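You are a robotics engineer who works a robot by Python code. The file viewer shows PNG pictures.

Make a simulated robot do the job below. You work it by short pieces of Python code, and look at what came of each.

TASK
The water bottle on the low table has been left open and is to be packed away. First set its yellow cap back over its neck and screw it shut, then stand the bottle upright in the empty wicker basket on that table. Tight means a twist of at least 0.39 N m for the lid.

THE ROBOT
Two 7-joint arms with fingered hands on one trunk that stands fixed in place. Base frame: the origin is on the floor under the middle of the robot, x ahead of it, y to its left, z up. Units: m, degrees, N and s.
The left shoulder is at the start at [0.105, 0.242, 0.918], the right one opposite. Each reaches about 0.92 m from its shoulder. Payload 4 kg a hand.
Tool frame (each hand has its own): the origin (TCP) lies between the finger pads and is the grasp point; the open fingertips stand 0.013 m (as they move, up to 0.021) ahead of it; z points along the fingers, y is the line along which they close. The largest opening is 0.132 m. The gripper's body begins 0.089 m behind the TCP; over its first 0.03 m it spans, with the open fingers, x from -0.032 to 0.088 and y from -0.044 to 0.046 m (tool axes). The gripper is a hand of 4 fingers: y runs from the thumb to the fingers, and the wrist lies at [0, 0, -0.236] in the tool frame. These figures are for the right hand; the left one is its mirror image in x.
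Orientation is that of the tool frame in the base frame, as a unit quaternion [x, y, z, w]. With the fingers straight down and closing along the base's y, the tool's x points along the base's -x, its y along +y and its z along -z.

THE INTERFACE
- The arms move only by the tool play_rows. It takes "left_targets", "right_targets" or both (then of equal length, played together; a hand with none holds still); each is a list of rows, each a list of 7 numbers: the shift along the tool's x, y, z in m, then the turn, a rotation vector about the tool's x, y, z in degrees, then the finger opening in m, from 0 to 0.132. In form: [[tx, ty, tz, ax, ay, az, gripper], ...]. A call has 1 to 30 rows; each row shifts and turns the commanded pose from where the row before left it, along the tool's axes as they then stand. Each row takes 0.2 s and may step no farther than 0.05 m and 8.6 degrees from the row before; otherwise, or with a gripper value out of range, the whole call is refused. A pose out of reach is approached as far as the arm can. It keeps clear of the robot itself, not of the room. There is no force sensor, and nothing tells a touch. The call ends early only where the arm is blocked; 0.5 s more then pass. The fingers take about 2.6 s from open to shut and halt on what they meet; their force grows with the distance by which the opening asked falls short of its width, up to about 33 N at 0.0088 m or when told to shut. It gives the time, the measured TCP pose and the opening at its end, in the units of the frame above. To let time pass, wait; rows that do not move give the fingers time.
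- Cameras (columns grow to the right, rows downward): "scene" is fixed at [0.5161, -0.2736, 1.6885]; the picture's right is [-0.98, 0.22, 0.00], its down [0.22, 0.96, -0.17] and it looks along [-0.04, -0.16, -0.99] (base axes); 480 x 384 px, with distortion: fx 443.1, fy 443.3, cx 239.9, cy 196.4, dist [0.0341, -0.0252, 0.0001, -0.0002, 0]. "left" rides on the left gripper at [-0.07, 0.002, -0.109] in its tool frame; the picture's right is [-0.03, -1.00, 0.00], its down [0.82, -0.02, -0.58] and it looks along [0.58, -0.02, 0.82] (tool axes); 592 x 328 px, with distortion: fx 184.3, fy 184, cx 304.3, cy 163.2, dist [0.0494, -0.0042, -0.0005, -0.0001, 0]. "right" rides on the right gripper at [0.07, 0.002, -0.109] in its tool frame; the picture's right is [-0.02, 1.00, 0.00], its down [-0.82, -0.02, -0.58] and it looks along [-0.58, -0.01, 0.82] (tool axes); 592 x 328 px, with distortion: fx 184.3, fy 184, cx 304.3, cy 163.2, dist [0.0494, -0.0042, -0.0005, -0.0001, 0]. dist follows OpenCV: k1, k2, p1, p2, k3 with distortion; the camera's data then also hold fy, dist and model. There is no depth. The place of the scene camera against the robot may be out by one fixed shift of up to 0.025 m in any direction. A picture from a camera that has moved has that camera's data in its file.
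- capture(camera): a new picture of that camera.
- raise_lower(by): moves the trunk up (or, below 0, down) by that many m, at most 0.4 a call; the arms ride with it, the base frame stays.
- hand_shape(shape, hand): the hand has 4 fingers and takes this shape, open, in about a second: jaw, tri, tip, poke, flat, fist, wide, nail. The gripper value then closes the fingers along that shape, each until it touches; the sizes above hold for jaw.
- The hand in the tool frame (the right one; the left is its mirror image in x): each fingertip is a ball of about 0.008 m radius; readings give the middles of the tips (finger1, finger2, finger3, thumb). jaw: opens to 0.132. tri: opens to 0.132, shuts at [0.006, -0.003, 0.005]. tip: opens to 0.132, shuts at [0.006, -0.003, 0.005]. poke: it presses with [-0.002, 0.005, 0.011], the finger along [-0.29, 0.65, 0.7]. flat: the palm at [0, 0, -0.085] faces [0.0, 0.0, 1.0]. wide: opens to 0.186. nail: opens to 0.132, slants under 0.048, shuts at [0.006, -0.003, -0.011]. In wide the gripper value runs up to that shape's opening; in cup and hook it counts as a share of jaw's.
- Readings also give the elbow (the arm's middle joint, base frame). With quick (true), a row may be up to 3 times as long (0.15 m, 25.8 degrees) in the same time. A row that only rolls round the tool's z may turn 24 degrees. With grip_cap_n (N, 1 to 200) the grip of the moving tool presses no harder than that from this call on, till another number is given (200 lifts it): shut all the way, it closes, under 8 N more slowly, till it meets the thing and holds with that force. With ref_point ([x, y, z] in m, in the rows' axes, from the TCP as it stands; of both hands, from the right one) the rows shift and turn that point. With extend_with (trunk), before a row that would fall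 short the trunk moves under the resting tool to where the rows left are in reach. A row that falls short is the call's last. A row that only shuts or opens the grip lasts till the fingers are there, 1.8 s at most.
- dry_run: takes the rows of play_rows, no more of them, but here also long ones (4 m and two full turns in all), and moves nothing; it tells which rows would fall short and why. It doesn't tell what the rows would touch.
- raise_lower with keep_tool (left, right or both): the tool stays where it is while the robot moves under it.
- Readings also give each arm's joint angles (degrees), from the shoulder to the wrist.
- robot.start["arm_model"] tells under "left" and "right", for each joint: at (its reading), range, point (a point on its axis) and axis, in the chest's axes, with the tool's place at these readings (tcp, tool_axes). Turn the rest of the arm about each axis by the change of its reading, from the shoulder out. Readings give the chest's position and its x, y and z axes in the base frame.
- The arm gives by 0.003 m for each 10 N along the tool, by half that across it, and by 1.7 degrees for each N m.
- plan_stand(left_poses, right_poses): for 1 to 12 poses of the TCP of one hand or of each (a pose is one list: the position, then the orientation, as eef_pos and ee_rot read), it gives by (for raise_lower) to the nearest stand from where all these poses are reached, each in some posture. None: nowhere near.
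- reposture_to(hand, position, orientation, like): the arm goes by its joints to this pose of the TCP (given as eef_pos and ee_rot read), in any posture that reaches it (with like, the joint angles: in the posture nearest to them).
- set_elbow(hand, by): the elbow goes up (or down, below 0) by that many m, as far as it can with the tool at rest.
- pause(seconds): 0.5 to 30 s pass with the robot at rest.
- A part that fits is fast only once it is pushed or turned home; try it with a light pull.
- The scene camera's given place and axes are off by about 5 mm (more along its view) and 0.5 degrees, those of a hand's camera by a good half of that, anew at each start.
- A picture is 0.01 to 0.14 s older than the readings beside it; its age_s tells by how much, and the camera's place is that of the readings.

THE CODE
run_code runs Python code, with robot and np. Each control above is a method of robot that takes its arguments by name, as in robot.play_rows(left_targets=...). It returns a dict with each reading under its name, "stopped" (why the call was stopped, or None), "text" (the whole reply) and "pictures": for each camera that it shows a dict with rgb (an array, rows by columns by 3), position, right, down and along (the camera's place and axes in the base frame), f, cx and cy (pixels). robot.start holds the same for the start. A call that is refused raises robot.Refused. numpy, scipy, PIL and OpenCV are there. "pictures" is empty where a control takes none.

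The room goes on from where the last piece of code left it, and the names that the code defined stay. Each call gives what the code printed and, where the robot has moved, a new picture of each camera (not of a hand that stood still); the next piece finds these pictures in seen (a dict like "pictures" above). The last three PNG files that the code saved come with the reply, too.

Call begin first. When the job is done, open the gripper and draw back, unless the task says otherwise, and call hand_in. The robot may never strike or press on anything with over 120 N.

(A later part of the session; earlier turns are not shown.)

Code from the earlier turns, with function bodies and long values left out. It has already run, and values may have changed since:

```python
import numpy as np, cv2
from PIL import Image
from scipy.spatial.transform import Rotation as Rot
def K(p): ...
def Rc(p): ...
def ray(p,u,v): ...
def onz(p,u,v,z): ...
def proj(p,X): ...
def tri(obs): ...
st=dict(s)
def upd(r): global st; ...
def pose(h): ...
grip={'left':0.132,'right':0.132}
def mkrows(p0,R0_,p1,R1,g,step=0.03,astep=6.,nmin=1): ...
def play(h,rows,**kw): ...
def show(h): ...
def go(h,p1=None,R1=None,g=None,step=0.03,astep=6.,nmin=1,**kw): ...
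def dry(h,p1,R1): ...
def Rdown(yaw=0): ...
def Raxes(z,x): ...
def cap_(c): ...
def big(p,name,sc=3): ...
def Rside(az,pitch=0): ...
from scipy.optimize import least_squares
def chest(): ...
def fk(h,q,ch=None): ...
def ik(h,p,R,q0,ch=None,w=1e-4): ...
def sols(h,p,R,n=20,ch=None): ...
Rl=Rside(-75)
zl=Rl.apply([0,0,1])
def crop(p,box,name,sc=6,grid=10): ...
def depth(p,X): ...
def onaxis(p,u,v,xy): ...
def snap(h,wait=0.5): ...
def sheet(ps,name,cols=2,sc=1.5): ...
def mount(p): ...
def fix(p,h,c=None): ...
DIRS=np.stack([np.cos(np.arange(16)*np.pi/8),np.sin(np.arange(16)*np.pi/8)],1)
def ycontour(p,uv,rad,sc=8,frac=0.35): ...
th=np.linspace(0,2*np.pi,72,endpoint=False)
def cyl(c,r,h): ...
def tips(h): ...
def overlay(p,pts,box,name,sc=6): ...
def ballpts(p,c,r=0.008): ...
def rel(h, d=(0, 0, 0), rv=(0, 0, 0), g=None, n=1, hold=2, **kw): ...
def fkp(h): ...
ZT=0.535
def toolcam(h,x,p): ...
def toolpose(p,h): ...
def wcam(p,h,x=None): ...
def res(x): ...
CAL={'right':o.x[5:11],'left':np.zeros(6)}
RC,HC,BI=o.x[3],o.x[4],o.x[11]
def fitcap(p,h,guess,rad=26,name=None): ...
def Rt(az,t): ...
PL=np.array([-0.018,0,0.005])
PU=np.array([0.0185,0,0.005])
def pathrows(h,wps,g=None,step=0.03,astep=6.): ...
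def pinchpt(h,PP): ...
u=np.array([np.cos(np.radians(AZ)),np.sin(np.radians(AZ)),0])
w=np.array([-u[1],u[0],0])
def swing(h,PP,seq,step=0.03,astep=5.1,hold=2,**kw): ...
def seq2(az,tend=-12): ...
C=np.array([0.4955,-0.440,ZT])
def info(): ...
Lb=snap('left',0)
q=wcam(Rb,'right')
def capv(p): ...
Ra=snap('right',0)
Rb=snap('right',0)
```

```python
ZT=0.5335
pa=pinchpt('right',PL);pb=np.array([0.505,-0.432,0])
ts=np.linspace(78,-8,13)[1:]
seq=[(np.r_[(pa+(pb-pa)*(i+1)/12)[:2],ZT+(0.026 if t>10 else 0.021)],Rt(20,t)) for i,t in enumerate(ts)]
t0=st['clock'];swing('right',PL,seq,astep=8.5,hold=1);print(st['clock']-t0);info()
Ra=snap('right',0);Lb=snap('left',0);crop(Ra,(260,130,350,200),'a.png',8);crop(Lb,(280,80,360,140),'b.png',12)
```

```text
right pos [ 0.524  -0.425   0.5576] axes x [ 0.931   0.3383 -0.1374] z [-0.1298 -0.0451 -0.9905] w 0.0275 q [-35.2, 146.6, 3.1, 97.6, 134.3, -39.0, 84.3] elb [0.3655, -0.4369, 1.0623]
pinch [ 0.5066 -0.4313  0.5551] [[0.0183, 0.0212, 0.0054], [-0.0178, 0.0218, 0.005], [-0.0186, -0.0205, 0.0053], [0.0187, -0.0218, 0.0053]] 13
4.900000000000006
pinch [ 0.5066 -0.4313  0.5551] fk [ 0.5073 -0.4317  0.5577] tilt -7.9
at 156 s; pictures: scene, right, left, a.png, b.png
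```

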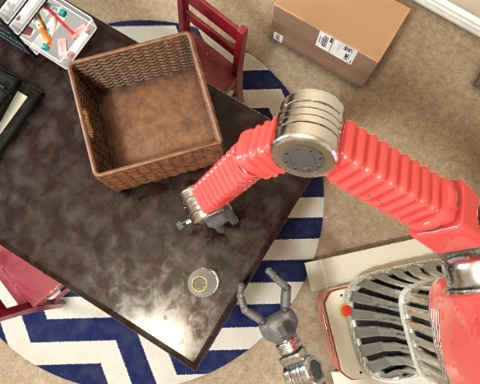

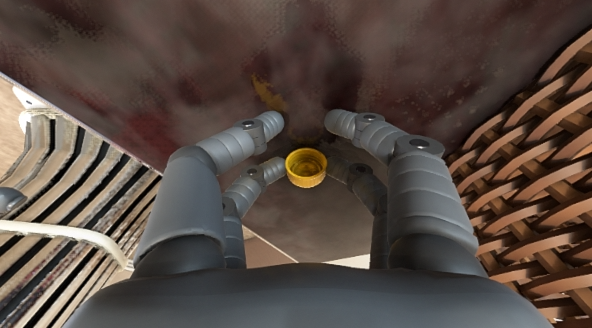

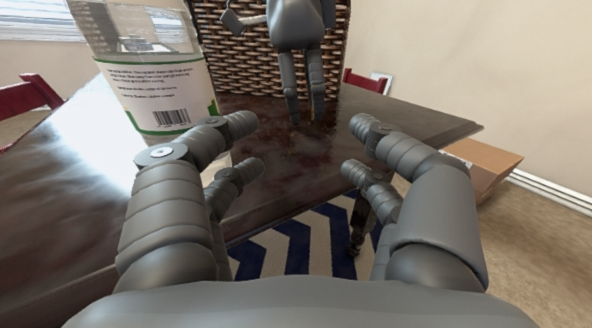

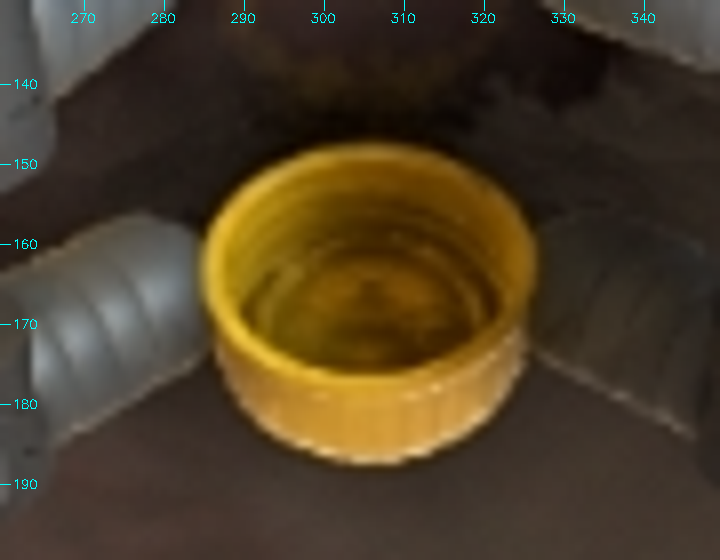

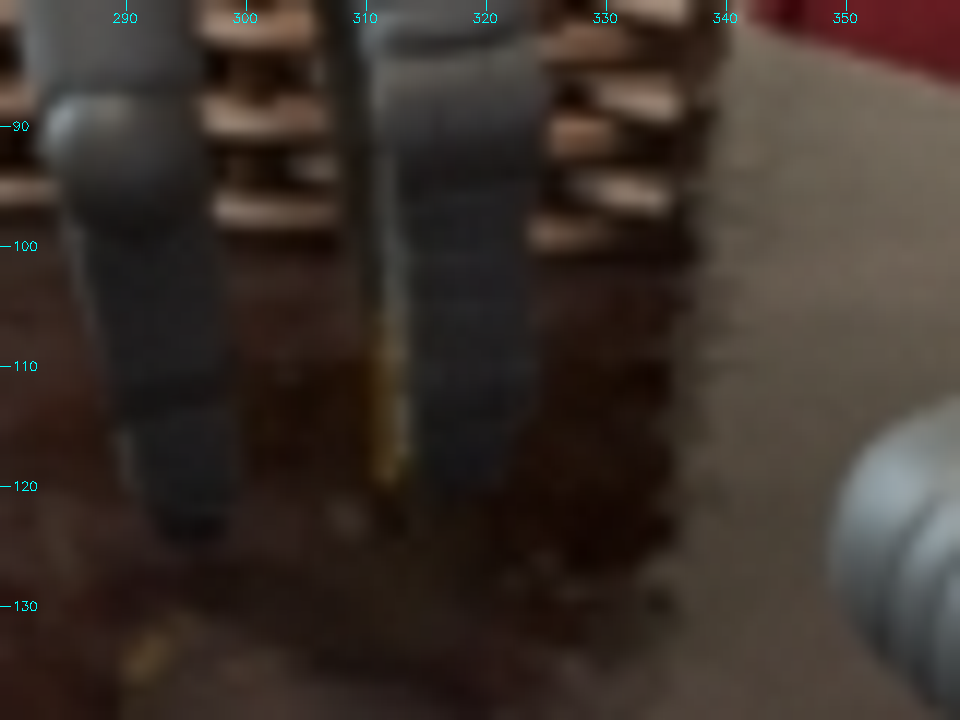

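```python
ims=[Ra]
def tile(ps,box,name,sc=6,cols=3):
    t=[np.array(Image.fromarray(p['rgb']).crop(box).resize(((box[2]-box[0])*sc,(box[3]-box[1])*sc),Image.BICUBIC)) for p in ps]
    for a in t:
        for v in range((box[1]//10+1)*10,box[3],10):
            y=int((v-box[1]+.5)*sc); cv2.line(a,(0,y),(10,y),(0,255,255),1); cv2.putText(a,str(v),(12,y+4),0,0.42,(0,255,255),1)
    while len(t)%cols:t.append(t[0]*0)
    Image.fromarray(np.vstack([np.hstack(t[i:i+cols]) for i in range(0,len(t),cols)])).save(name)
print(capv(Ra))
for dz in(-0.003,-0.0015,-0.0012):
    rel('right',np.array([0,0,dz])+0.0003*u,hold=2);info();ims.append(snap('right',0));print(capv(ims[-1]))
tile(ims,(265,130,345,200),'a.png',8,2)
```

```text
(array([284.19, 147.19]), array([326.69, 187.56]))
right pos [ 0.5219 -0.4246  0.5533] axes x [ 0.9316  0.3366 -0.137 ] z [-0.1302 -0.043  -0.9906] w 0.0275 q [-35.8, 145.8, 3.9, 97.5, 132.7, -39.2, 85.4] elb [0.3638, -0.4403, 1.058]
pinch [ 0.5045 -0.4309  0.5508] fk [ 0.5056 -0.432   0.5536] tilt -7.88
(array([284.69, 147.19]), array([326.81, 187.06]))
right pos [ 0.5242 -0.4247  0.5521] axes x [ 0.9316  0.3366 -0.137 ] z [-0.1302 -0.043  -0.9906] w 0.0272 q [-36.3, 144.6, 5.2, 97.3, 130.8, -40.1, 86.7] elb [0.3618, -0.4455, 1.055]
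pinch [ 0.5068 -0.431   0.5496] fk [ 0.5051 -0.4316  0.552 ] tilt -7.88
(array([284.69, 147.19]), array([326.94, 187.19]))
right pos [ 0.5229 -0.4252  0.5527] axes x [ 0.931   0.3383 -0.1374] z [-0.1298 -0.0451 -0.9905] w 0.0275 q [-36.6, 143.7, 6.3, 97.3, 129.0, -40.8, 87.8] elb [0.3638, -0.4483, 1.0516]
pinch [ 0.5055 -0.4315  0.5502] fk [ 0.5052 -0.4311  0.5511] tilt -7.9
(array([284.44, 147.94]), array([326.94, 187.81]))
at 158 s; pictures: scene, right, a.png
```

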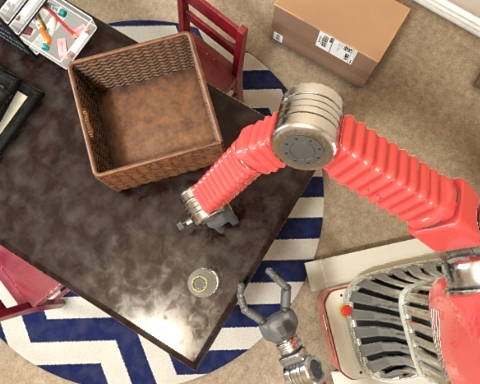

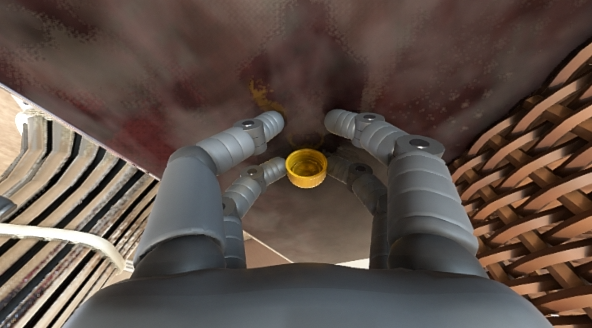

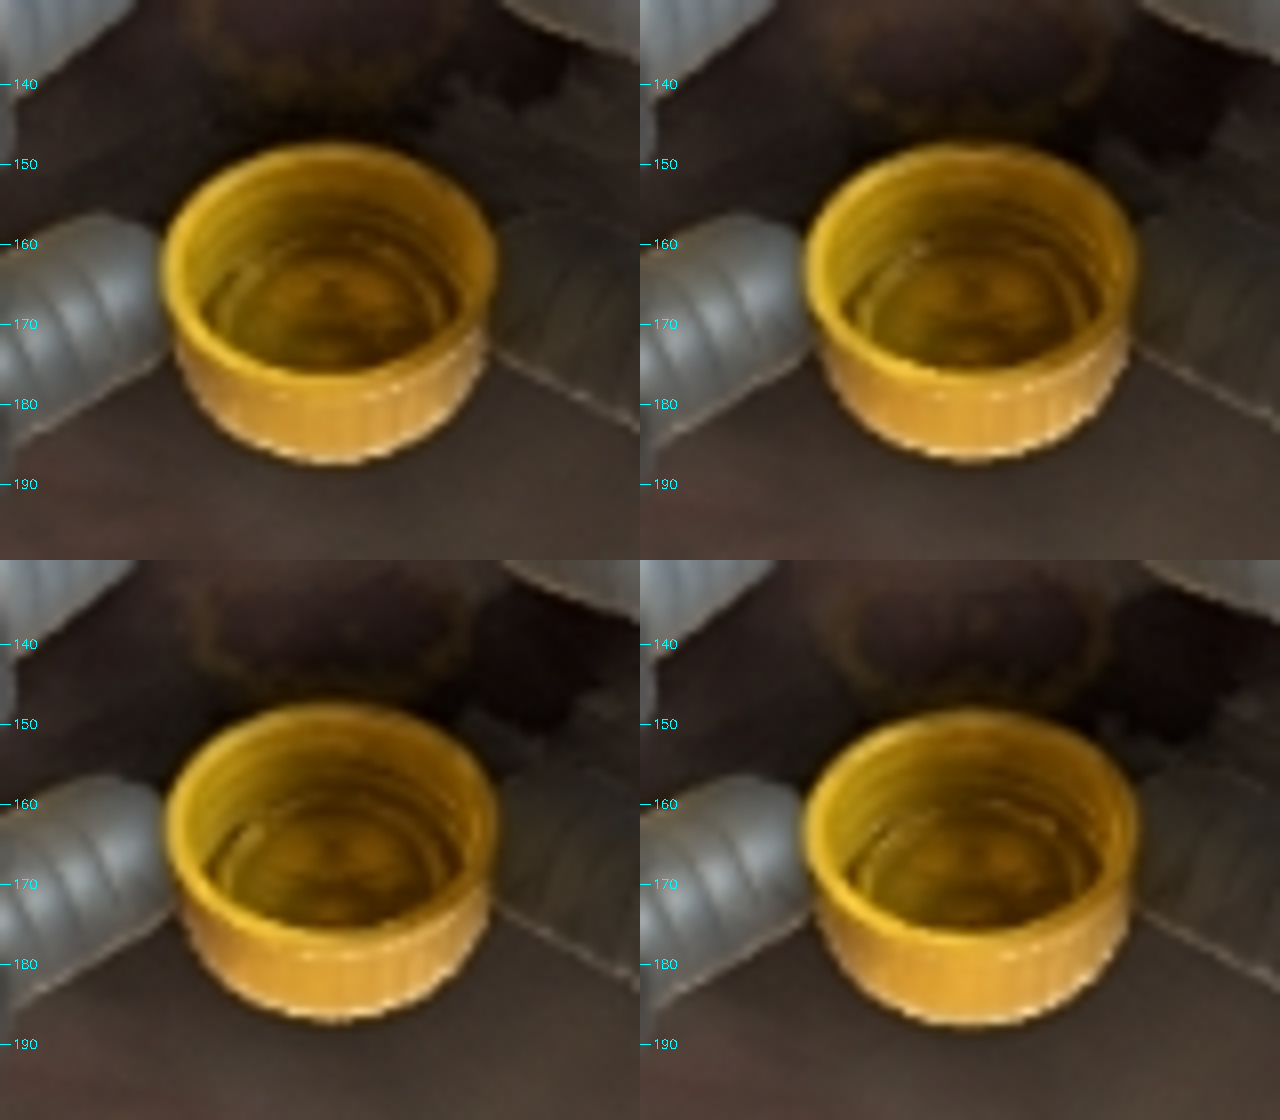

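```python
ims=[ims[-1]]
for du,dz in((0.002,0),(0.002,-0.0002)):
    rel('right',np.array([0,0,dz])+du*u,hold=1);info();ims.append(snap('right',0));print(capv(ims[-1]))
tile(ims,(265,130,345,200),'a.png',7,3)
```

```text
right pos [ 0.5238 -0.4251  0.5519] axes x [ 0.9316  0.3366 -0.137 ] z [-0.1302 -0.043  -0.9906] w 0.0275 q [-36.9, 142.7, 7.6, 96.9, 127.5, -41.9, 88.7] elb [0.3585, -0.4534, 1.0472]
pinch [ 0.5064 -0.4314  0.5494] fk [ 0.5072 -0.4311  0.5515] tilt -7.88
(array([284.31, 148.69]), array([326.81, 187.81]))
right pos [ 0.5272 -0.4229  0.5527] axes x [ 0.931   0.3383 -0.1374] z [-0.1298 -0.0451 -0.9905] w 0.028 q [-37.4, 142.0, 8.9, 96.5, 126.3, -42.8, 89.5] elb [0.3572, -0.4573, 1.0439]
pinch [ 0.5098 -0.4292  0.5502] fk [ 0.5086 -0.4299  0.5512] tilt -7.9
(array([284.69, 151.31]), array([326.31, 187.06]))
at 160 s; pictures: scene, right, a.png
```

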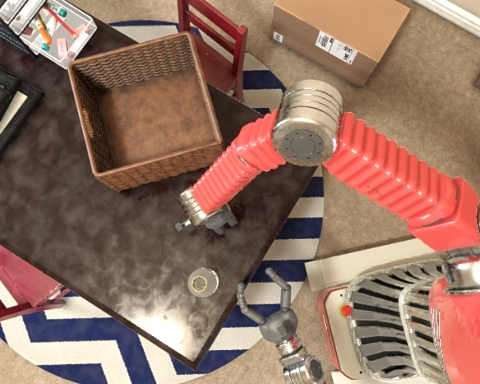

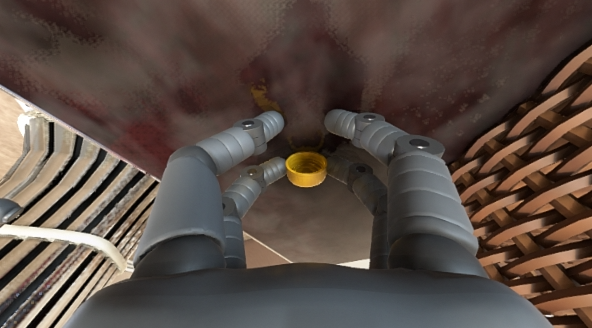

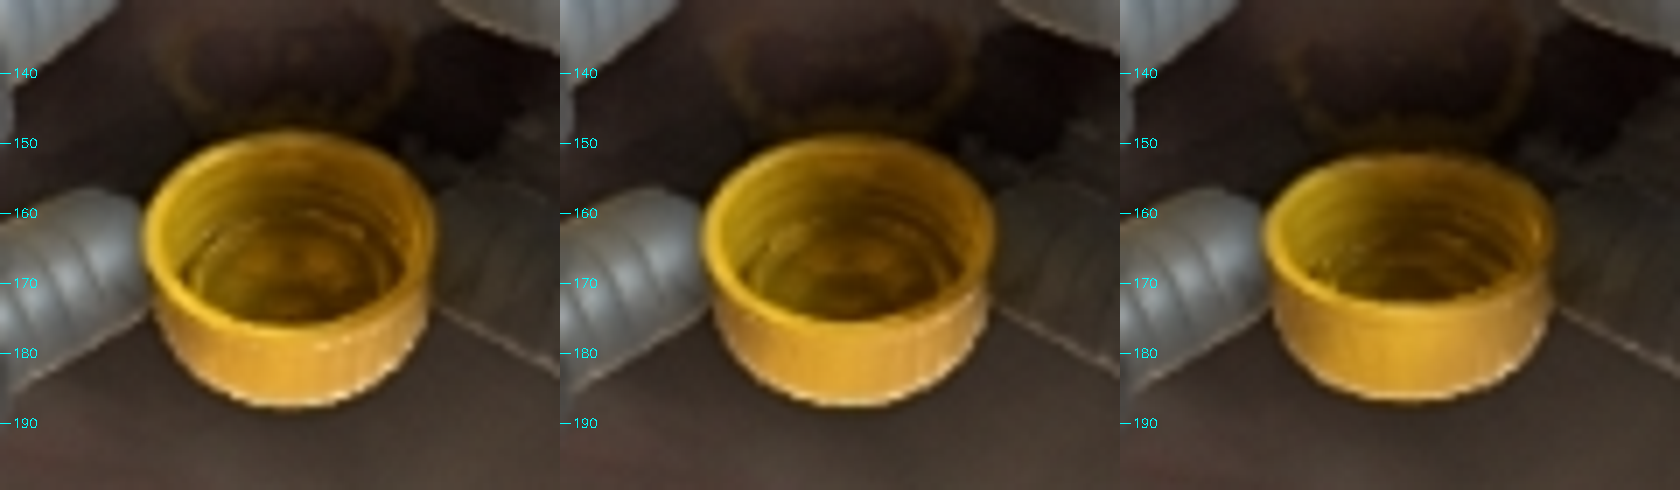

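```python
def arcstep(du,dz,dt,n=2):
    P,R=pose('right');c=P+R.apply(PL)+du*u+[0,0,dz];R1=R*Rot.from_rotvec([0,np.radians(dt),0])
    rows=mkrows(P,R,c-R1.apply(PL),R1,grip['right'],nmin=n)+[[0,0,0,0,0,0,grip['right']]]
    play('right',rows);info()
print(np.degrees((Rt(20,-8).inv()*Rt(20,-6)).as_rotvec()))
ims=[]
for du,dz,dt in((0.0039,-0.0004,2),(0.004,-0.0015,2)):
    arcstep(du,dz,dt);ims.append(snap('right',0));print(capv(ims[-1]))
tile(ims,(265,130,345,200),'a.png',7,2)
```

```text
[-0.  2.  0.]
pinch [ 0.5141 -0.4292  0.5492] fk [ 0.5132 -0.4298  0.5508] tilt -5.92
(array([283.94, 148.81]), array([326.81, 187.69]))
pinch [ 0.5171 -0.427   0.5468] fk [ 0.5166 -0.4273  0.5492] tilt -3.94
(array([284.19, 150.19]), array([326.69, 189.06]))
at 162 s; pictures: scene, right, a.png
```

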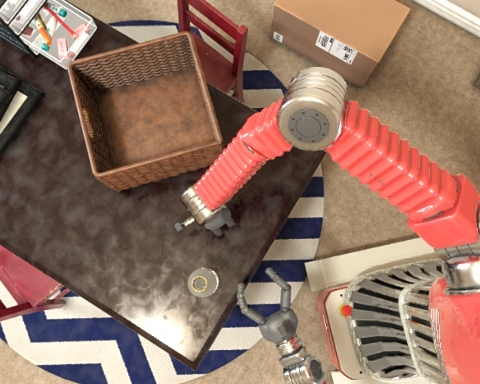

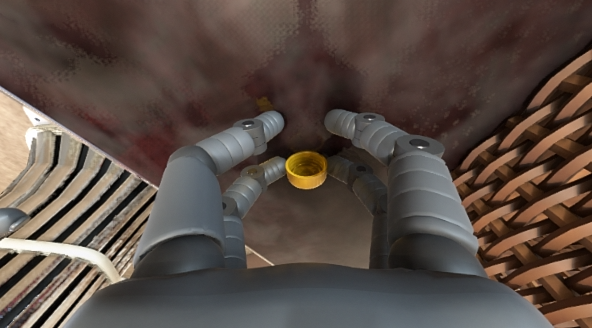

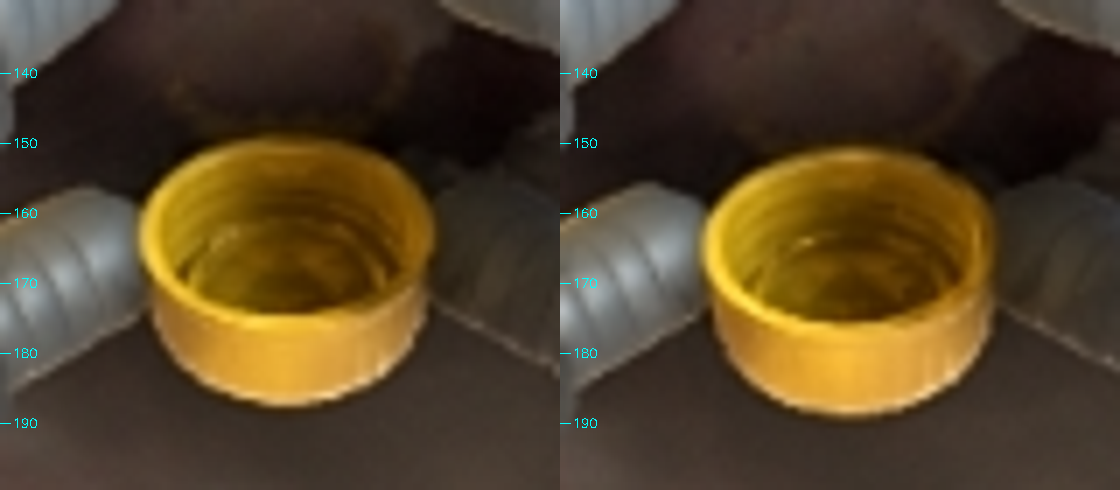

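```python
ims=[]
for g in(0.0305,0.034,0.038):
    grip['right']=g;play('right',[[0,0,0,0,0,0,g]]);ims.append(snap('right',0))
ims.append(snap('right',1.0));info()
tile(ims,(265,130,345,200),'a.png',7,2)
```

```text
pinch [ 0.5172 -0.4273  0.5476] fk [ 0.5179 -0.4268  0.5486] tilt -3.92
at 166 s; pictures: scene, right, a.png
```

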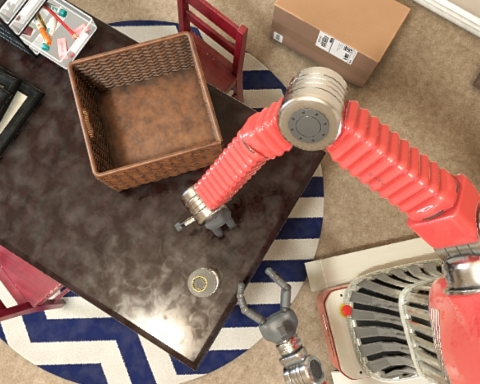

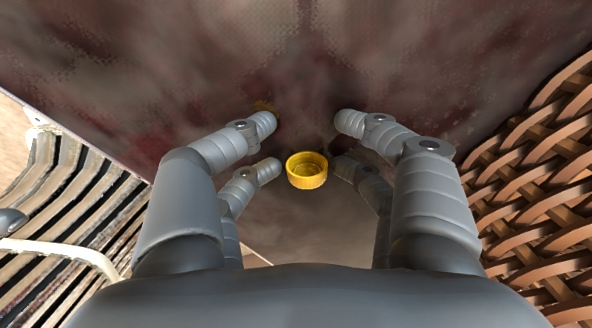

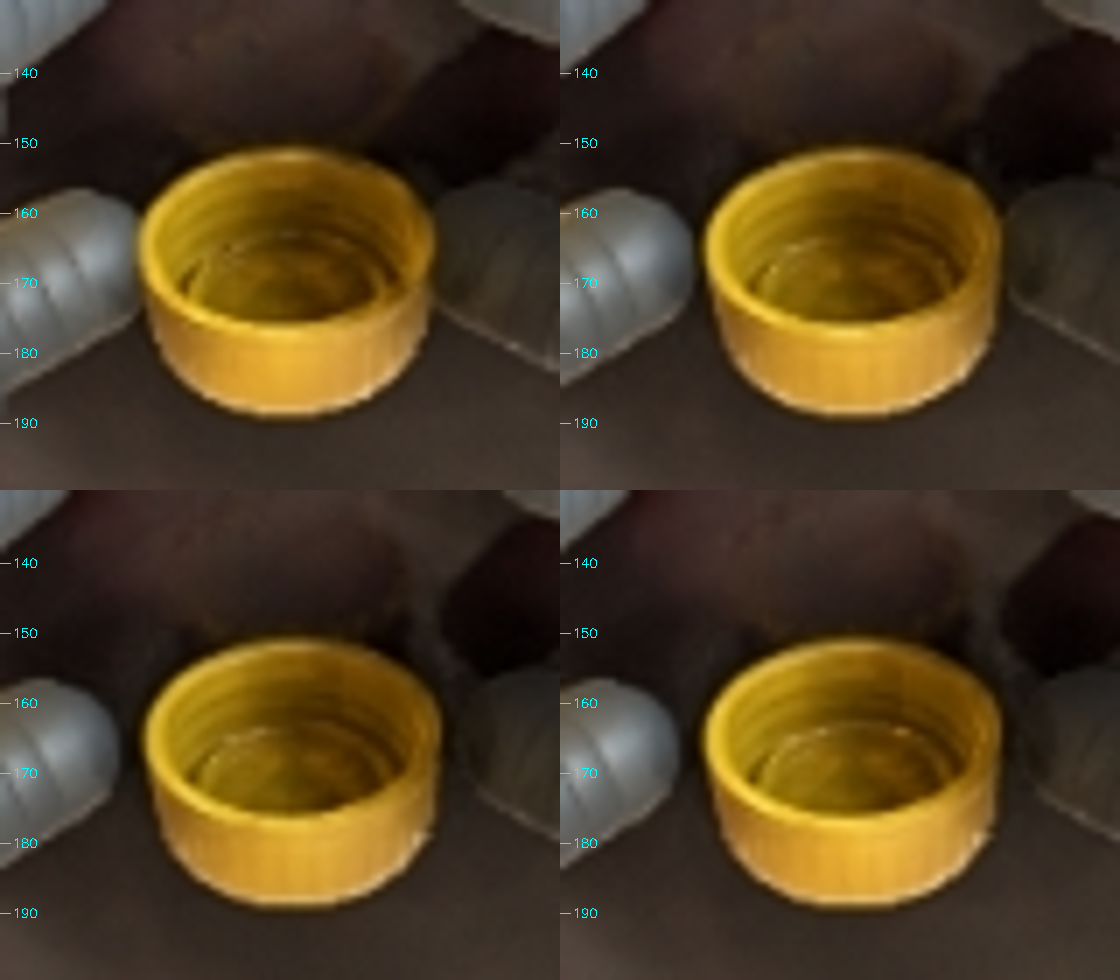

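```python
def cylpts(c,ax,r,h):
    ax=np.array(ax,float);ax/=np.linalg.norm(ax);a=np.cross(ax,[0.31,0.72,0.13]);a/=np.linalg.norm(a);b=np.cross(ax,a)
    ring=r*(np.outer(np.cos(th),a)+np.outer(np.sin(th),b));return np.vstack([c+ring+ax*h/2,c+ring-ax*h/2])
def tcam(p,h='right'): return toolcam(h,CAL[h],p)
def fitedge(p,guess,name,rad=32):
    q=tcam(p);P,R=toolpose(p,'right');c0=R.inv().apply(guess-P)
    c=ycontour(p,proj(q,c0)[0],rad);sup=(c@DIRS.T).max(0)
    def pts(x): return cylpts(x[:3],R.inv().apply([np.cos(x[3]),np.sin(x[3]),0]),0.0157,x[4])
    f=lambda x:np.r_[(proj(q,pts(x))@DIRS.T).max(0)+0.4-sup,((P+R.apply(x[:3]))[2]-ZT-0.0157)/0.001,(x[4]-0.0125)/0.001]
    oo=least_squares(f,np.r_[c0,0.35,0.0125],x_scale=[.001,.001,.001,.05,.001],loss='soft_l1')
    uv=proj(q,c0)[0].astype(int);overlay(q,pts(oo.x),(uv[0]-60,uv[1]-35,uv[0]+60,uv[1]+35),name,8)
    print('tool',oo.x[:3],'world',P+R.apply(oo.x[:3]),'az',np.degrees(oo.x[3]),'h',oo.x[4],np.abs(oo.fun).max());return P+R.apply(oo.x[:3]),oo.x
cw,x=fitedge(ims[-1],pinchpt('right',PL),'a.png')
R2=Rt(20,8)
rows=pathrows('right',[(cw-R2.apply(PU),R2)]+[(cw+[0,0,0.006]-Rt(20,t).apply(PU),Rt(20,t)) for t in(0,-15,-30,-44)],astep=8.5)
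print(len(rows),robot.dry_run(right_targets=rows)['text'])
```

```text
tool [-0.0197  0.0005  0.0036] world [ 0.5165 -0.4281  0.5488] az 19.512677139133668 h 0.011720964688491129 1.300372920821161
9 every row is in reach
right fingertips at the last pose, as now bent (base frame): [[0.526, -0.453, 0.554], [0.502, -0.462, 0.579], [0.483, -0.412, 0.579], [0.508, -0.403, 0.554]]
at 166 s; pictures: scene, a.png
```

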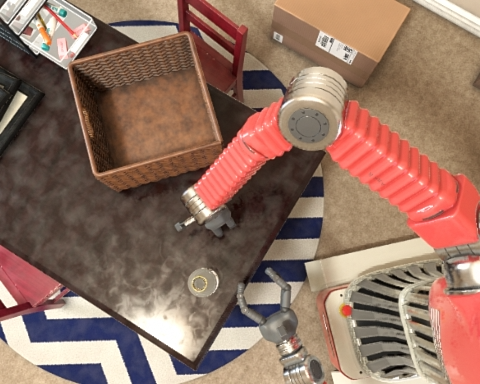

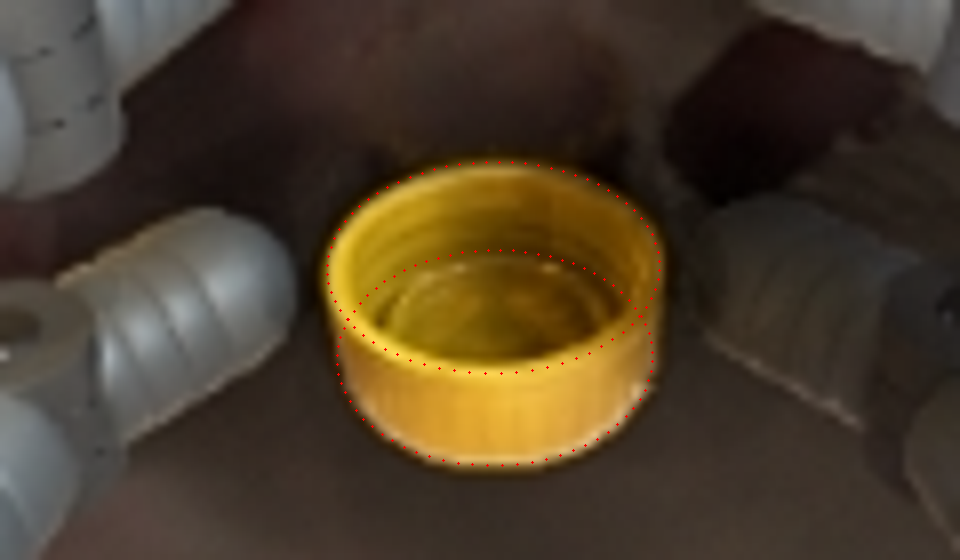

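```python
grip['right']=0.044;play('right',[[0,0,0,0,0,0,0.044]])
rel('right',[0,0,0.003],hold=0)
swing('right',PU,[(cw+[0,0,0.001],R2)],step=0.008,astep=3,hold=4)
Ra=snap('right',0);cw2,x=fitedge(Ra,cw,'a.png',38)
```

```text
right pos [ 0.5357 -0.4214  0.5534] axes x [ 0.9378  0.3403 -0.0687] z [-0.0652 -0.0216 -0.9976] w 0.0439 q [-37.5, 134.9, 15.0, 98.2, 115.9, -44.6, 95.1] elb [0.3352, -0.4884, 1.0325]
right pos [ 0.498  -0.4344  0.5522] axes x [0.9302 0.3405 0.1375] z [ 0.1298  0.0453 -0.9905] w 0.0437 q [-25.5, 126.9, 1.7, 112.0, 99.2, -29.3, 104.8] elb [0.2788, -0.5277, 1.0463]
pinch [ 0.5159 -0.4279  0.5498] [[0.0187, 0.0305, 0.0048], [-0.0179, 0.03, 0.005], [-0.019, -0.0302, 0.0051], [0.0182, -0.0302, 0.0047]] 9
tool [0.0205 0.001  0.0055] world [ 0.5179 -0.4278  0.5491] az 20.854244492484664 h 0.012364213582082447 0.9758108238650323
at 169 s; pictures: scene, right, a.png
```

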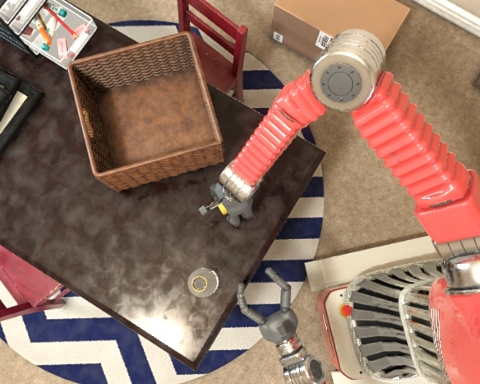

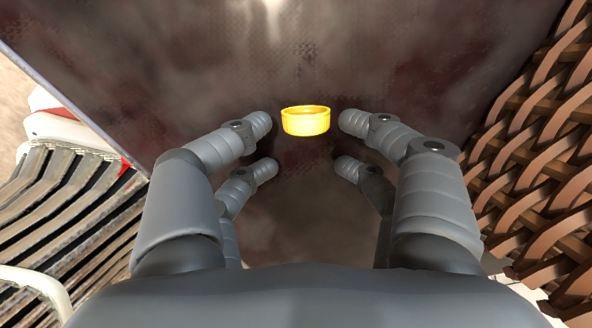

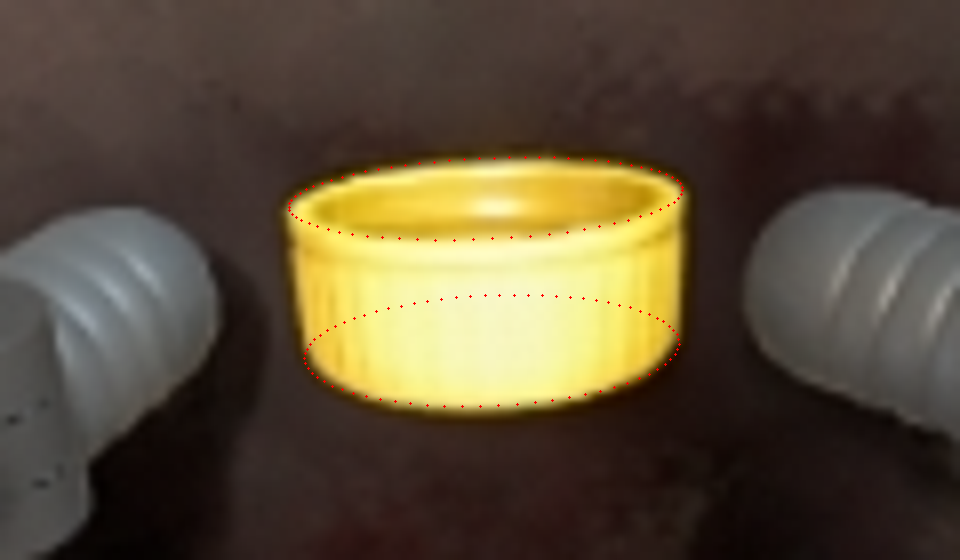

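```python
rel('right',0.001*u-0.0006*w+[0,0,-0.0005],hold=2)
for g in(0.035,0.027):
    grip['right']=g;play('right',[[0,0,0,0,0,0,g]],grip_cap_n=4)
ims=[snap('right',0)]
rel('right',[0,0,0.005],hold=1);print(st['right_fingertips'])
ims.append(snap('right',0));tile(ims,(260,90,350,150),'a.png',8,2)
```

```text
right pos [ 0.4993 -0.4345  0.5511] axes x [0.9307 0.3407 0.1332] z [ 0.1263  0.0426 -0.9911] w 0.0436 q [-26.0, 126.9, 2.1, 111.6, 99.5, -29.4, 104.5] elb [0.2807, -0.5227, 1.0454]
right pos [ 0.4985 -0.4341  0.5572] axes x [0.9302 0.3405 0.1375] z [ 0.1298  0.0453 -0.9905] w 0.0264 q [-24.9, 126.7, 1.8, 111.9, 99.8, -29.9, 104.2] elb [0.2777, -0.5257, 1.0472]
[[0.0186, 0.0217, 0.0057], [-0.0186, 0.0191, 0.0053], [-0.0184, -0.0182, 0.0038], [0.0182, -0.0226, 0.006]]
at 173 s; pictures: scene, right, a.png
```

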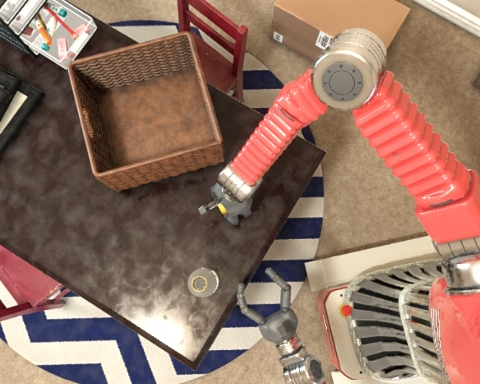

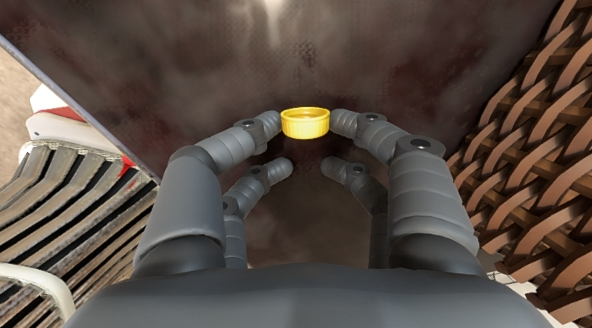

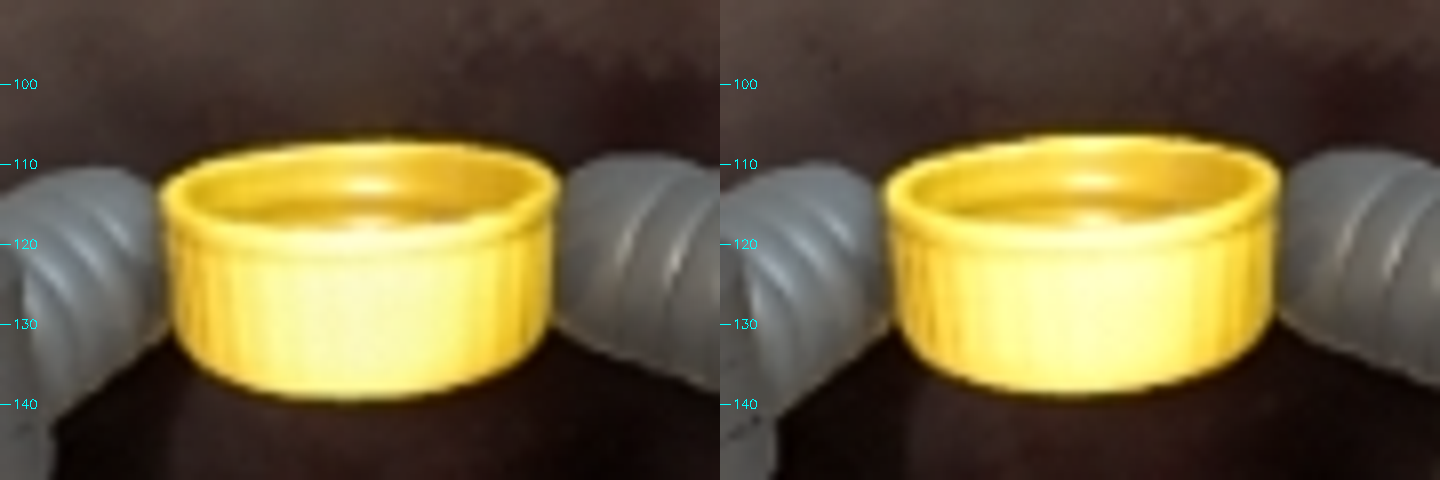

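```python
pa=pinchpt('right',PU)
seq=[(np.r_[pa[:2],ZT+0.023],Rt(20-10*i/7,t)) for i,t in enumerate(np.linspace(8,-44,8)) if i]
swing('right',PU,seq,astep=8.5,hold=1)
ims=[snap('right',0)];Lb=snap('left',0)
big(Lb,'b.png',2);tile(ims,(260,90,350,150),'a.png',8,1)
```

```text
right pos [ 0.5087 -0.4304  0.5718] axes x [ 0.71    0.1274 -0.6926] z [-0.6829 -0.1157 -0.7213] w 0.0274 q [-61.2, 145.3, 32.8, 64.0, 128.2, -93.7, 91.0] elb [0.4073, -0.4284, 0.9408]
pinch [ 0.5184 -0.4286  0.5554] [[0.0186, 0.0217, 0.0057], [-0.0177, 0.02, 0.0034], [-0.0182, -0.0192, 0.0045], [0.0182, -0.0216, 0.0053]] 8
at 175 s; pictures: scene, right, left, b.png, a.png
```

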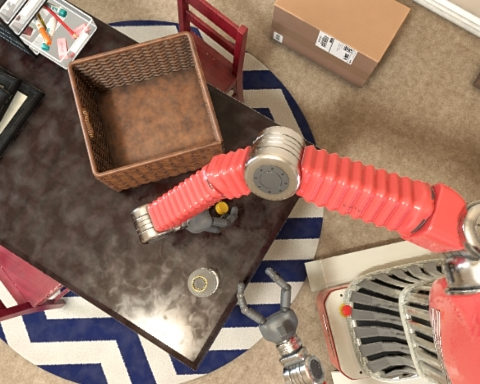

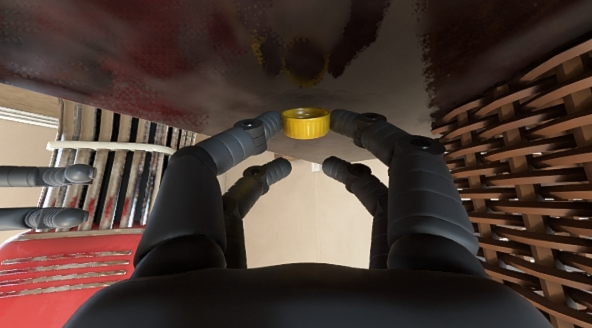

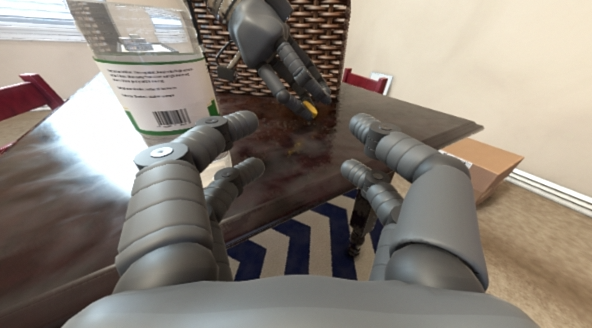

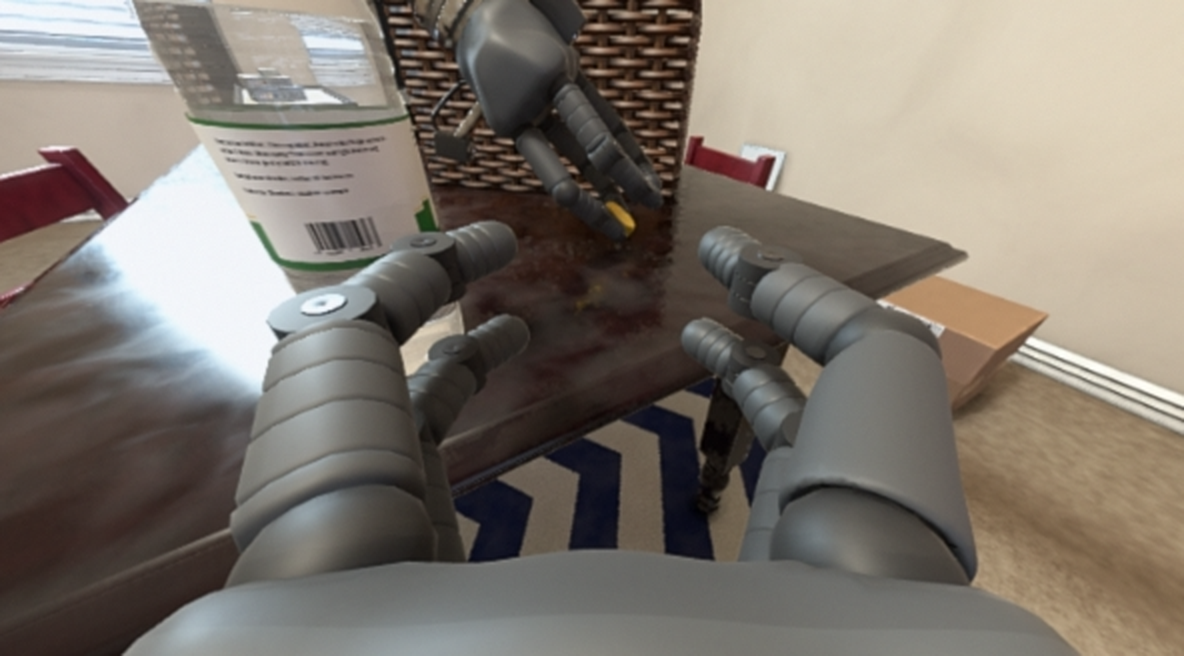

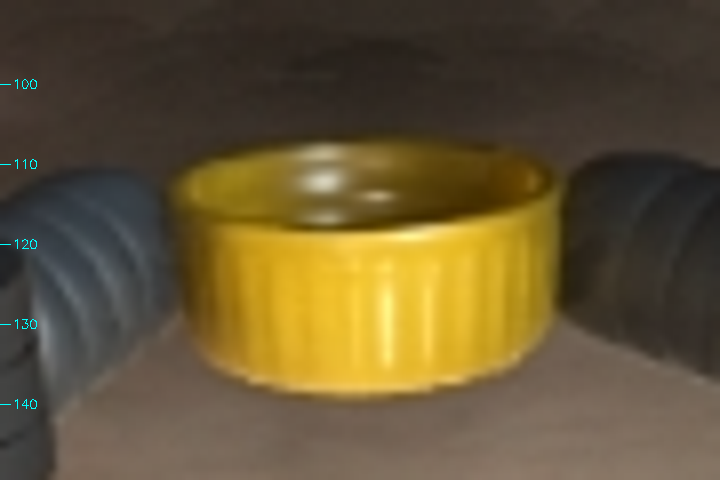

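```python
u2=np.array([np.cos(np.radians(10)),np.sin(np.radians(10)),0])
rel('right',[0,0,-0.007],n=2,hold=1);ims=[snap('right',0)]
rel('right',0.002*u2+[0,0,-0.003],n=2,hold=1);ims.append(snap('right',0));print(pinchpt('right',PU))
for g in(0.032,0.04):
    grip['right']=g;play('right',[[0,0,0,0,0,0,g]]);ims.append(snap('right',0))
tile(ims,(260,85,350,150),'a.png',7,2)
Lb=snap('left',0);crop(Lb,(270,80,350,140),'b.png',10)
```

```text
right pos [ 0.5085 -0.4295  0.565 ] axes x [ 0.7121  0.1249 -0.6909] z [-0.681  -0.1166 -0.723 ] w 0.0259 q [-62.1, 145.6, 32.8, 63.4, 128.2, -93.1, 90.8] elb [0.4086, -0.4288, 0.9359]
right pos [ 0.5107 -0.4299  0.5622] axes x [ 0.7134  0.1251 -0.6895] z [-0.6796 -0.1166 -0.7242] w 0.0275 q [-62.7, 146.0, 33.0, 62.4, 128.3, -93.2, 90.5] elb [0.4137, -0.4272, 0.9363]
[ 0.5205 -0.4282  0.5458]
at 179 s; pictures: scene, right, a.png, b.png
```

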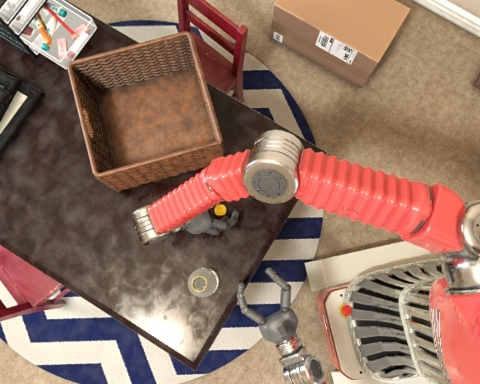

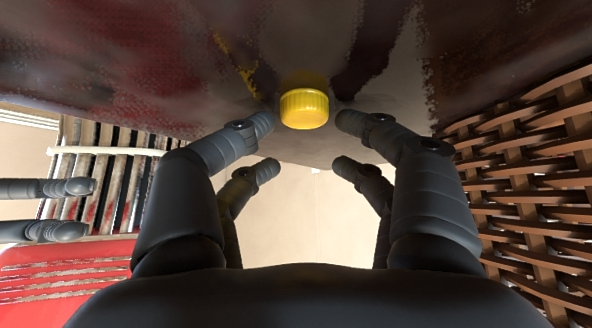

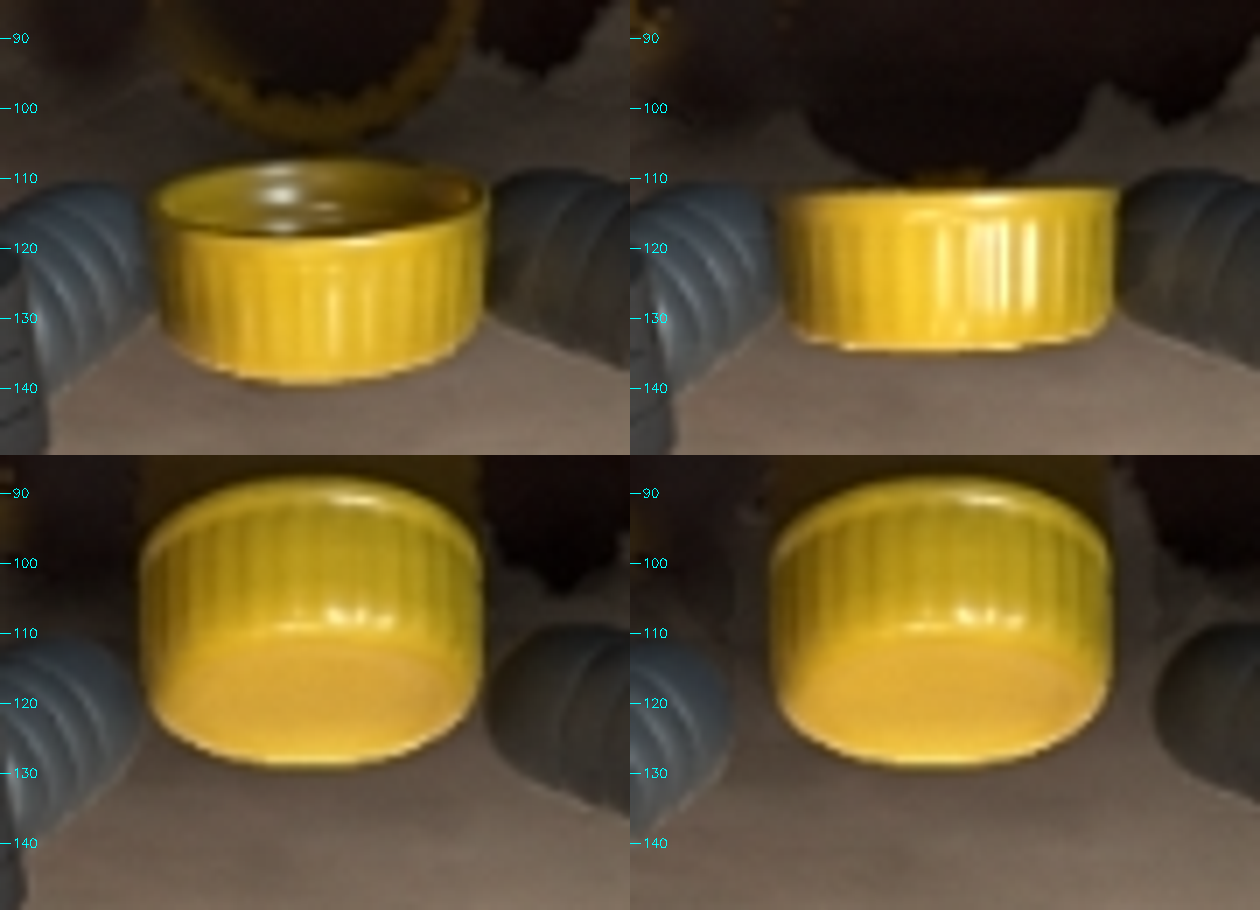

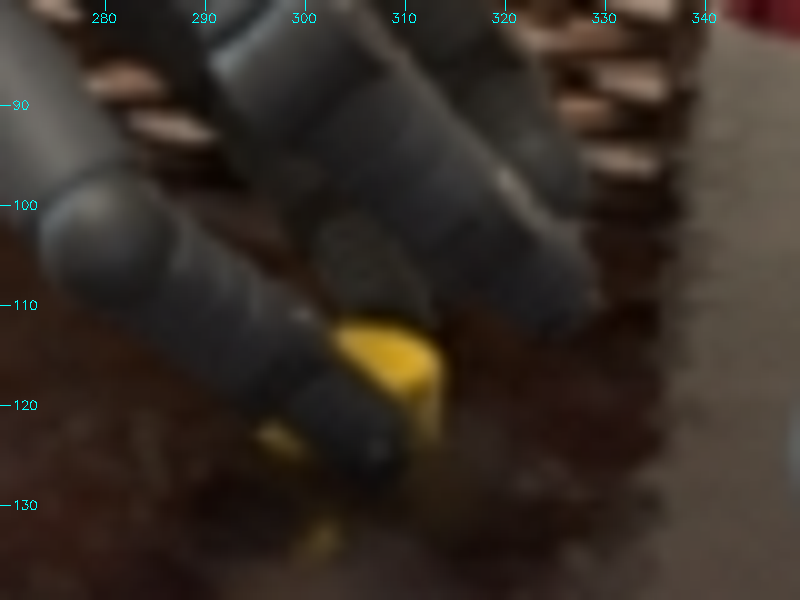

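```python
grip['right']=0.05;play('right',[[0,0,0,0,0,0,0.05]])
rel('right',[0,0,0.05],n=3,hold=0)
go('right',[0.50,-0.42,0.70],Rt(10,0),astep=6)
r=upd(robot.reposture_to(hand='right',position=[0.50,-0.42,0.72],orientation=list(Rt(10,0).as_quat()),like=[133,74,-116,112,95,-86,115]));show('right')
go('left',[0.47,-0.13,0.66],Rl,step=0.02)
go('left',np.array([0.597,-0.255,0.70])-0.15*zl,Rl,g=0.132,step=0.02)
go('left',np.array([0.597,-0.255,0.705])-0.07*zl,Rl,step=0.015)
Ra=snap('right');cc=fitcap(Ra,'right',np.array([0.523,-0.427,0.545]));print(cc)
La=snap('left',0);crop(La,(260,30,350,130),'a.png',10)
```

```text
right pos [ 0.5093 -0.4301  0.6134] axes x [ 0.7131  0.1262 -0.6896] z [-0.6792 -0.1191 -0.7242] w 0.0496 q [-55.7, 143.9, 32.4, 67.6, 128.2, -96.5, 92.1] elb [0.3991, -0.4392, 0.9695]
right pos [ 0.5013 -0.4198  0.698 ] axes x [ 0.9852  0.1714 -0.0022] z [-0.0018 -0.0022 -1.    ] w 0.0497 q [-16.6, 113.7, 26.8, 111.6, 103.9, -72.7, 112.1] elb [0.2198, -0.561, 1.0274]
right pos [ 0.5    -0.4208  0.7207] axes x [0.9845 0.1753 0.0002] z [-0.0002  0.002  -1.    ] w 0.0497 q [129.7, 76.7, -106.3, 111.7, 95.5, -91.4, 114.4] elb [0.2105, -0.5818, 0.947]
left pos [ 0.4686 -0.1292  0.6613] axes x [-0.0028 -0.0014 -1.    ] z [ 0.2508 -0.968   0.0006] w 0.0594 q [52.9, 31.7, -70.5, 114.4, -101.6, 6.0, -126.3] elb [0.2884, 0.4048, 0.6617]
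left pos [ 0.559  -0.1115  0.7006] axes x [ 0.0026  0.0034 -1.    ] z [ 0.2511 -0.968  -0.0026] w 0.1297 q [57.3, 28.5, -59.4, 105.1, -75.2, 18.0, -147.0] elb [0.3137, 0.3872, 0.6694]
left pos [ 0.5797 -0.187   0.7023] axes x [ 0.0006  0.0031 -1.    ] z [ 0.2705 -0.9627 -0.0028] w 0.1315 q [64.8, 18.5, -67.4, 95.5, -82.0, 11.6, -139.2] elb [0.3608, 0.3252, 0.6838]
(array([ 0.5237, -0.4262,  0.5441]), np.float64(0.984187425331412), np.float64(0.24737851522888832))
at 195 s; pictures: scene, right, left, a.png
```

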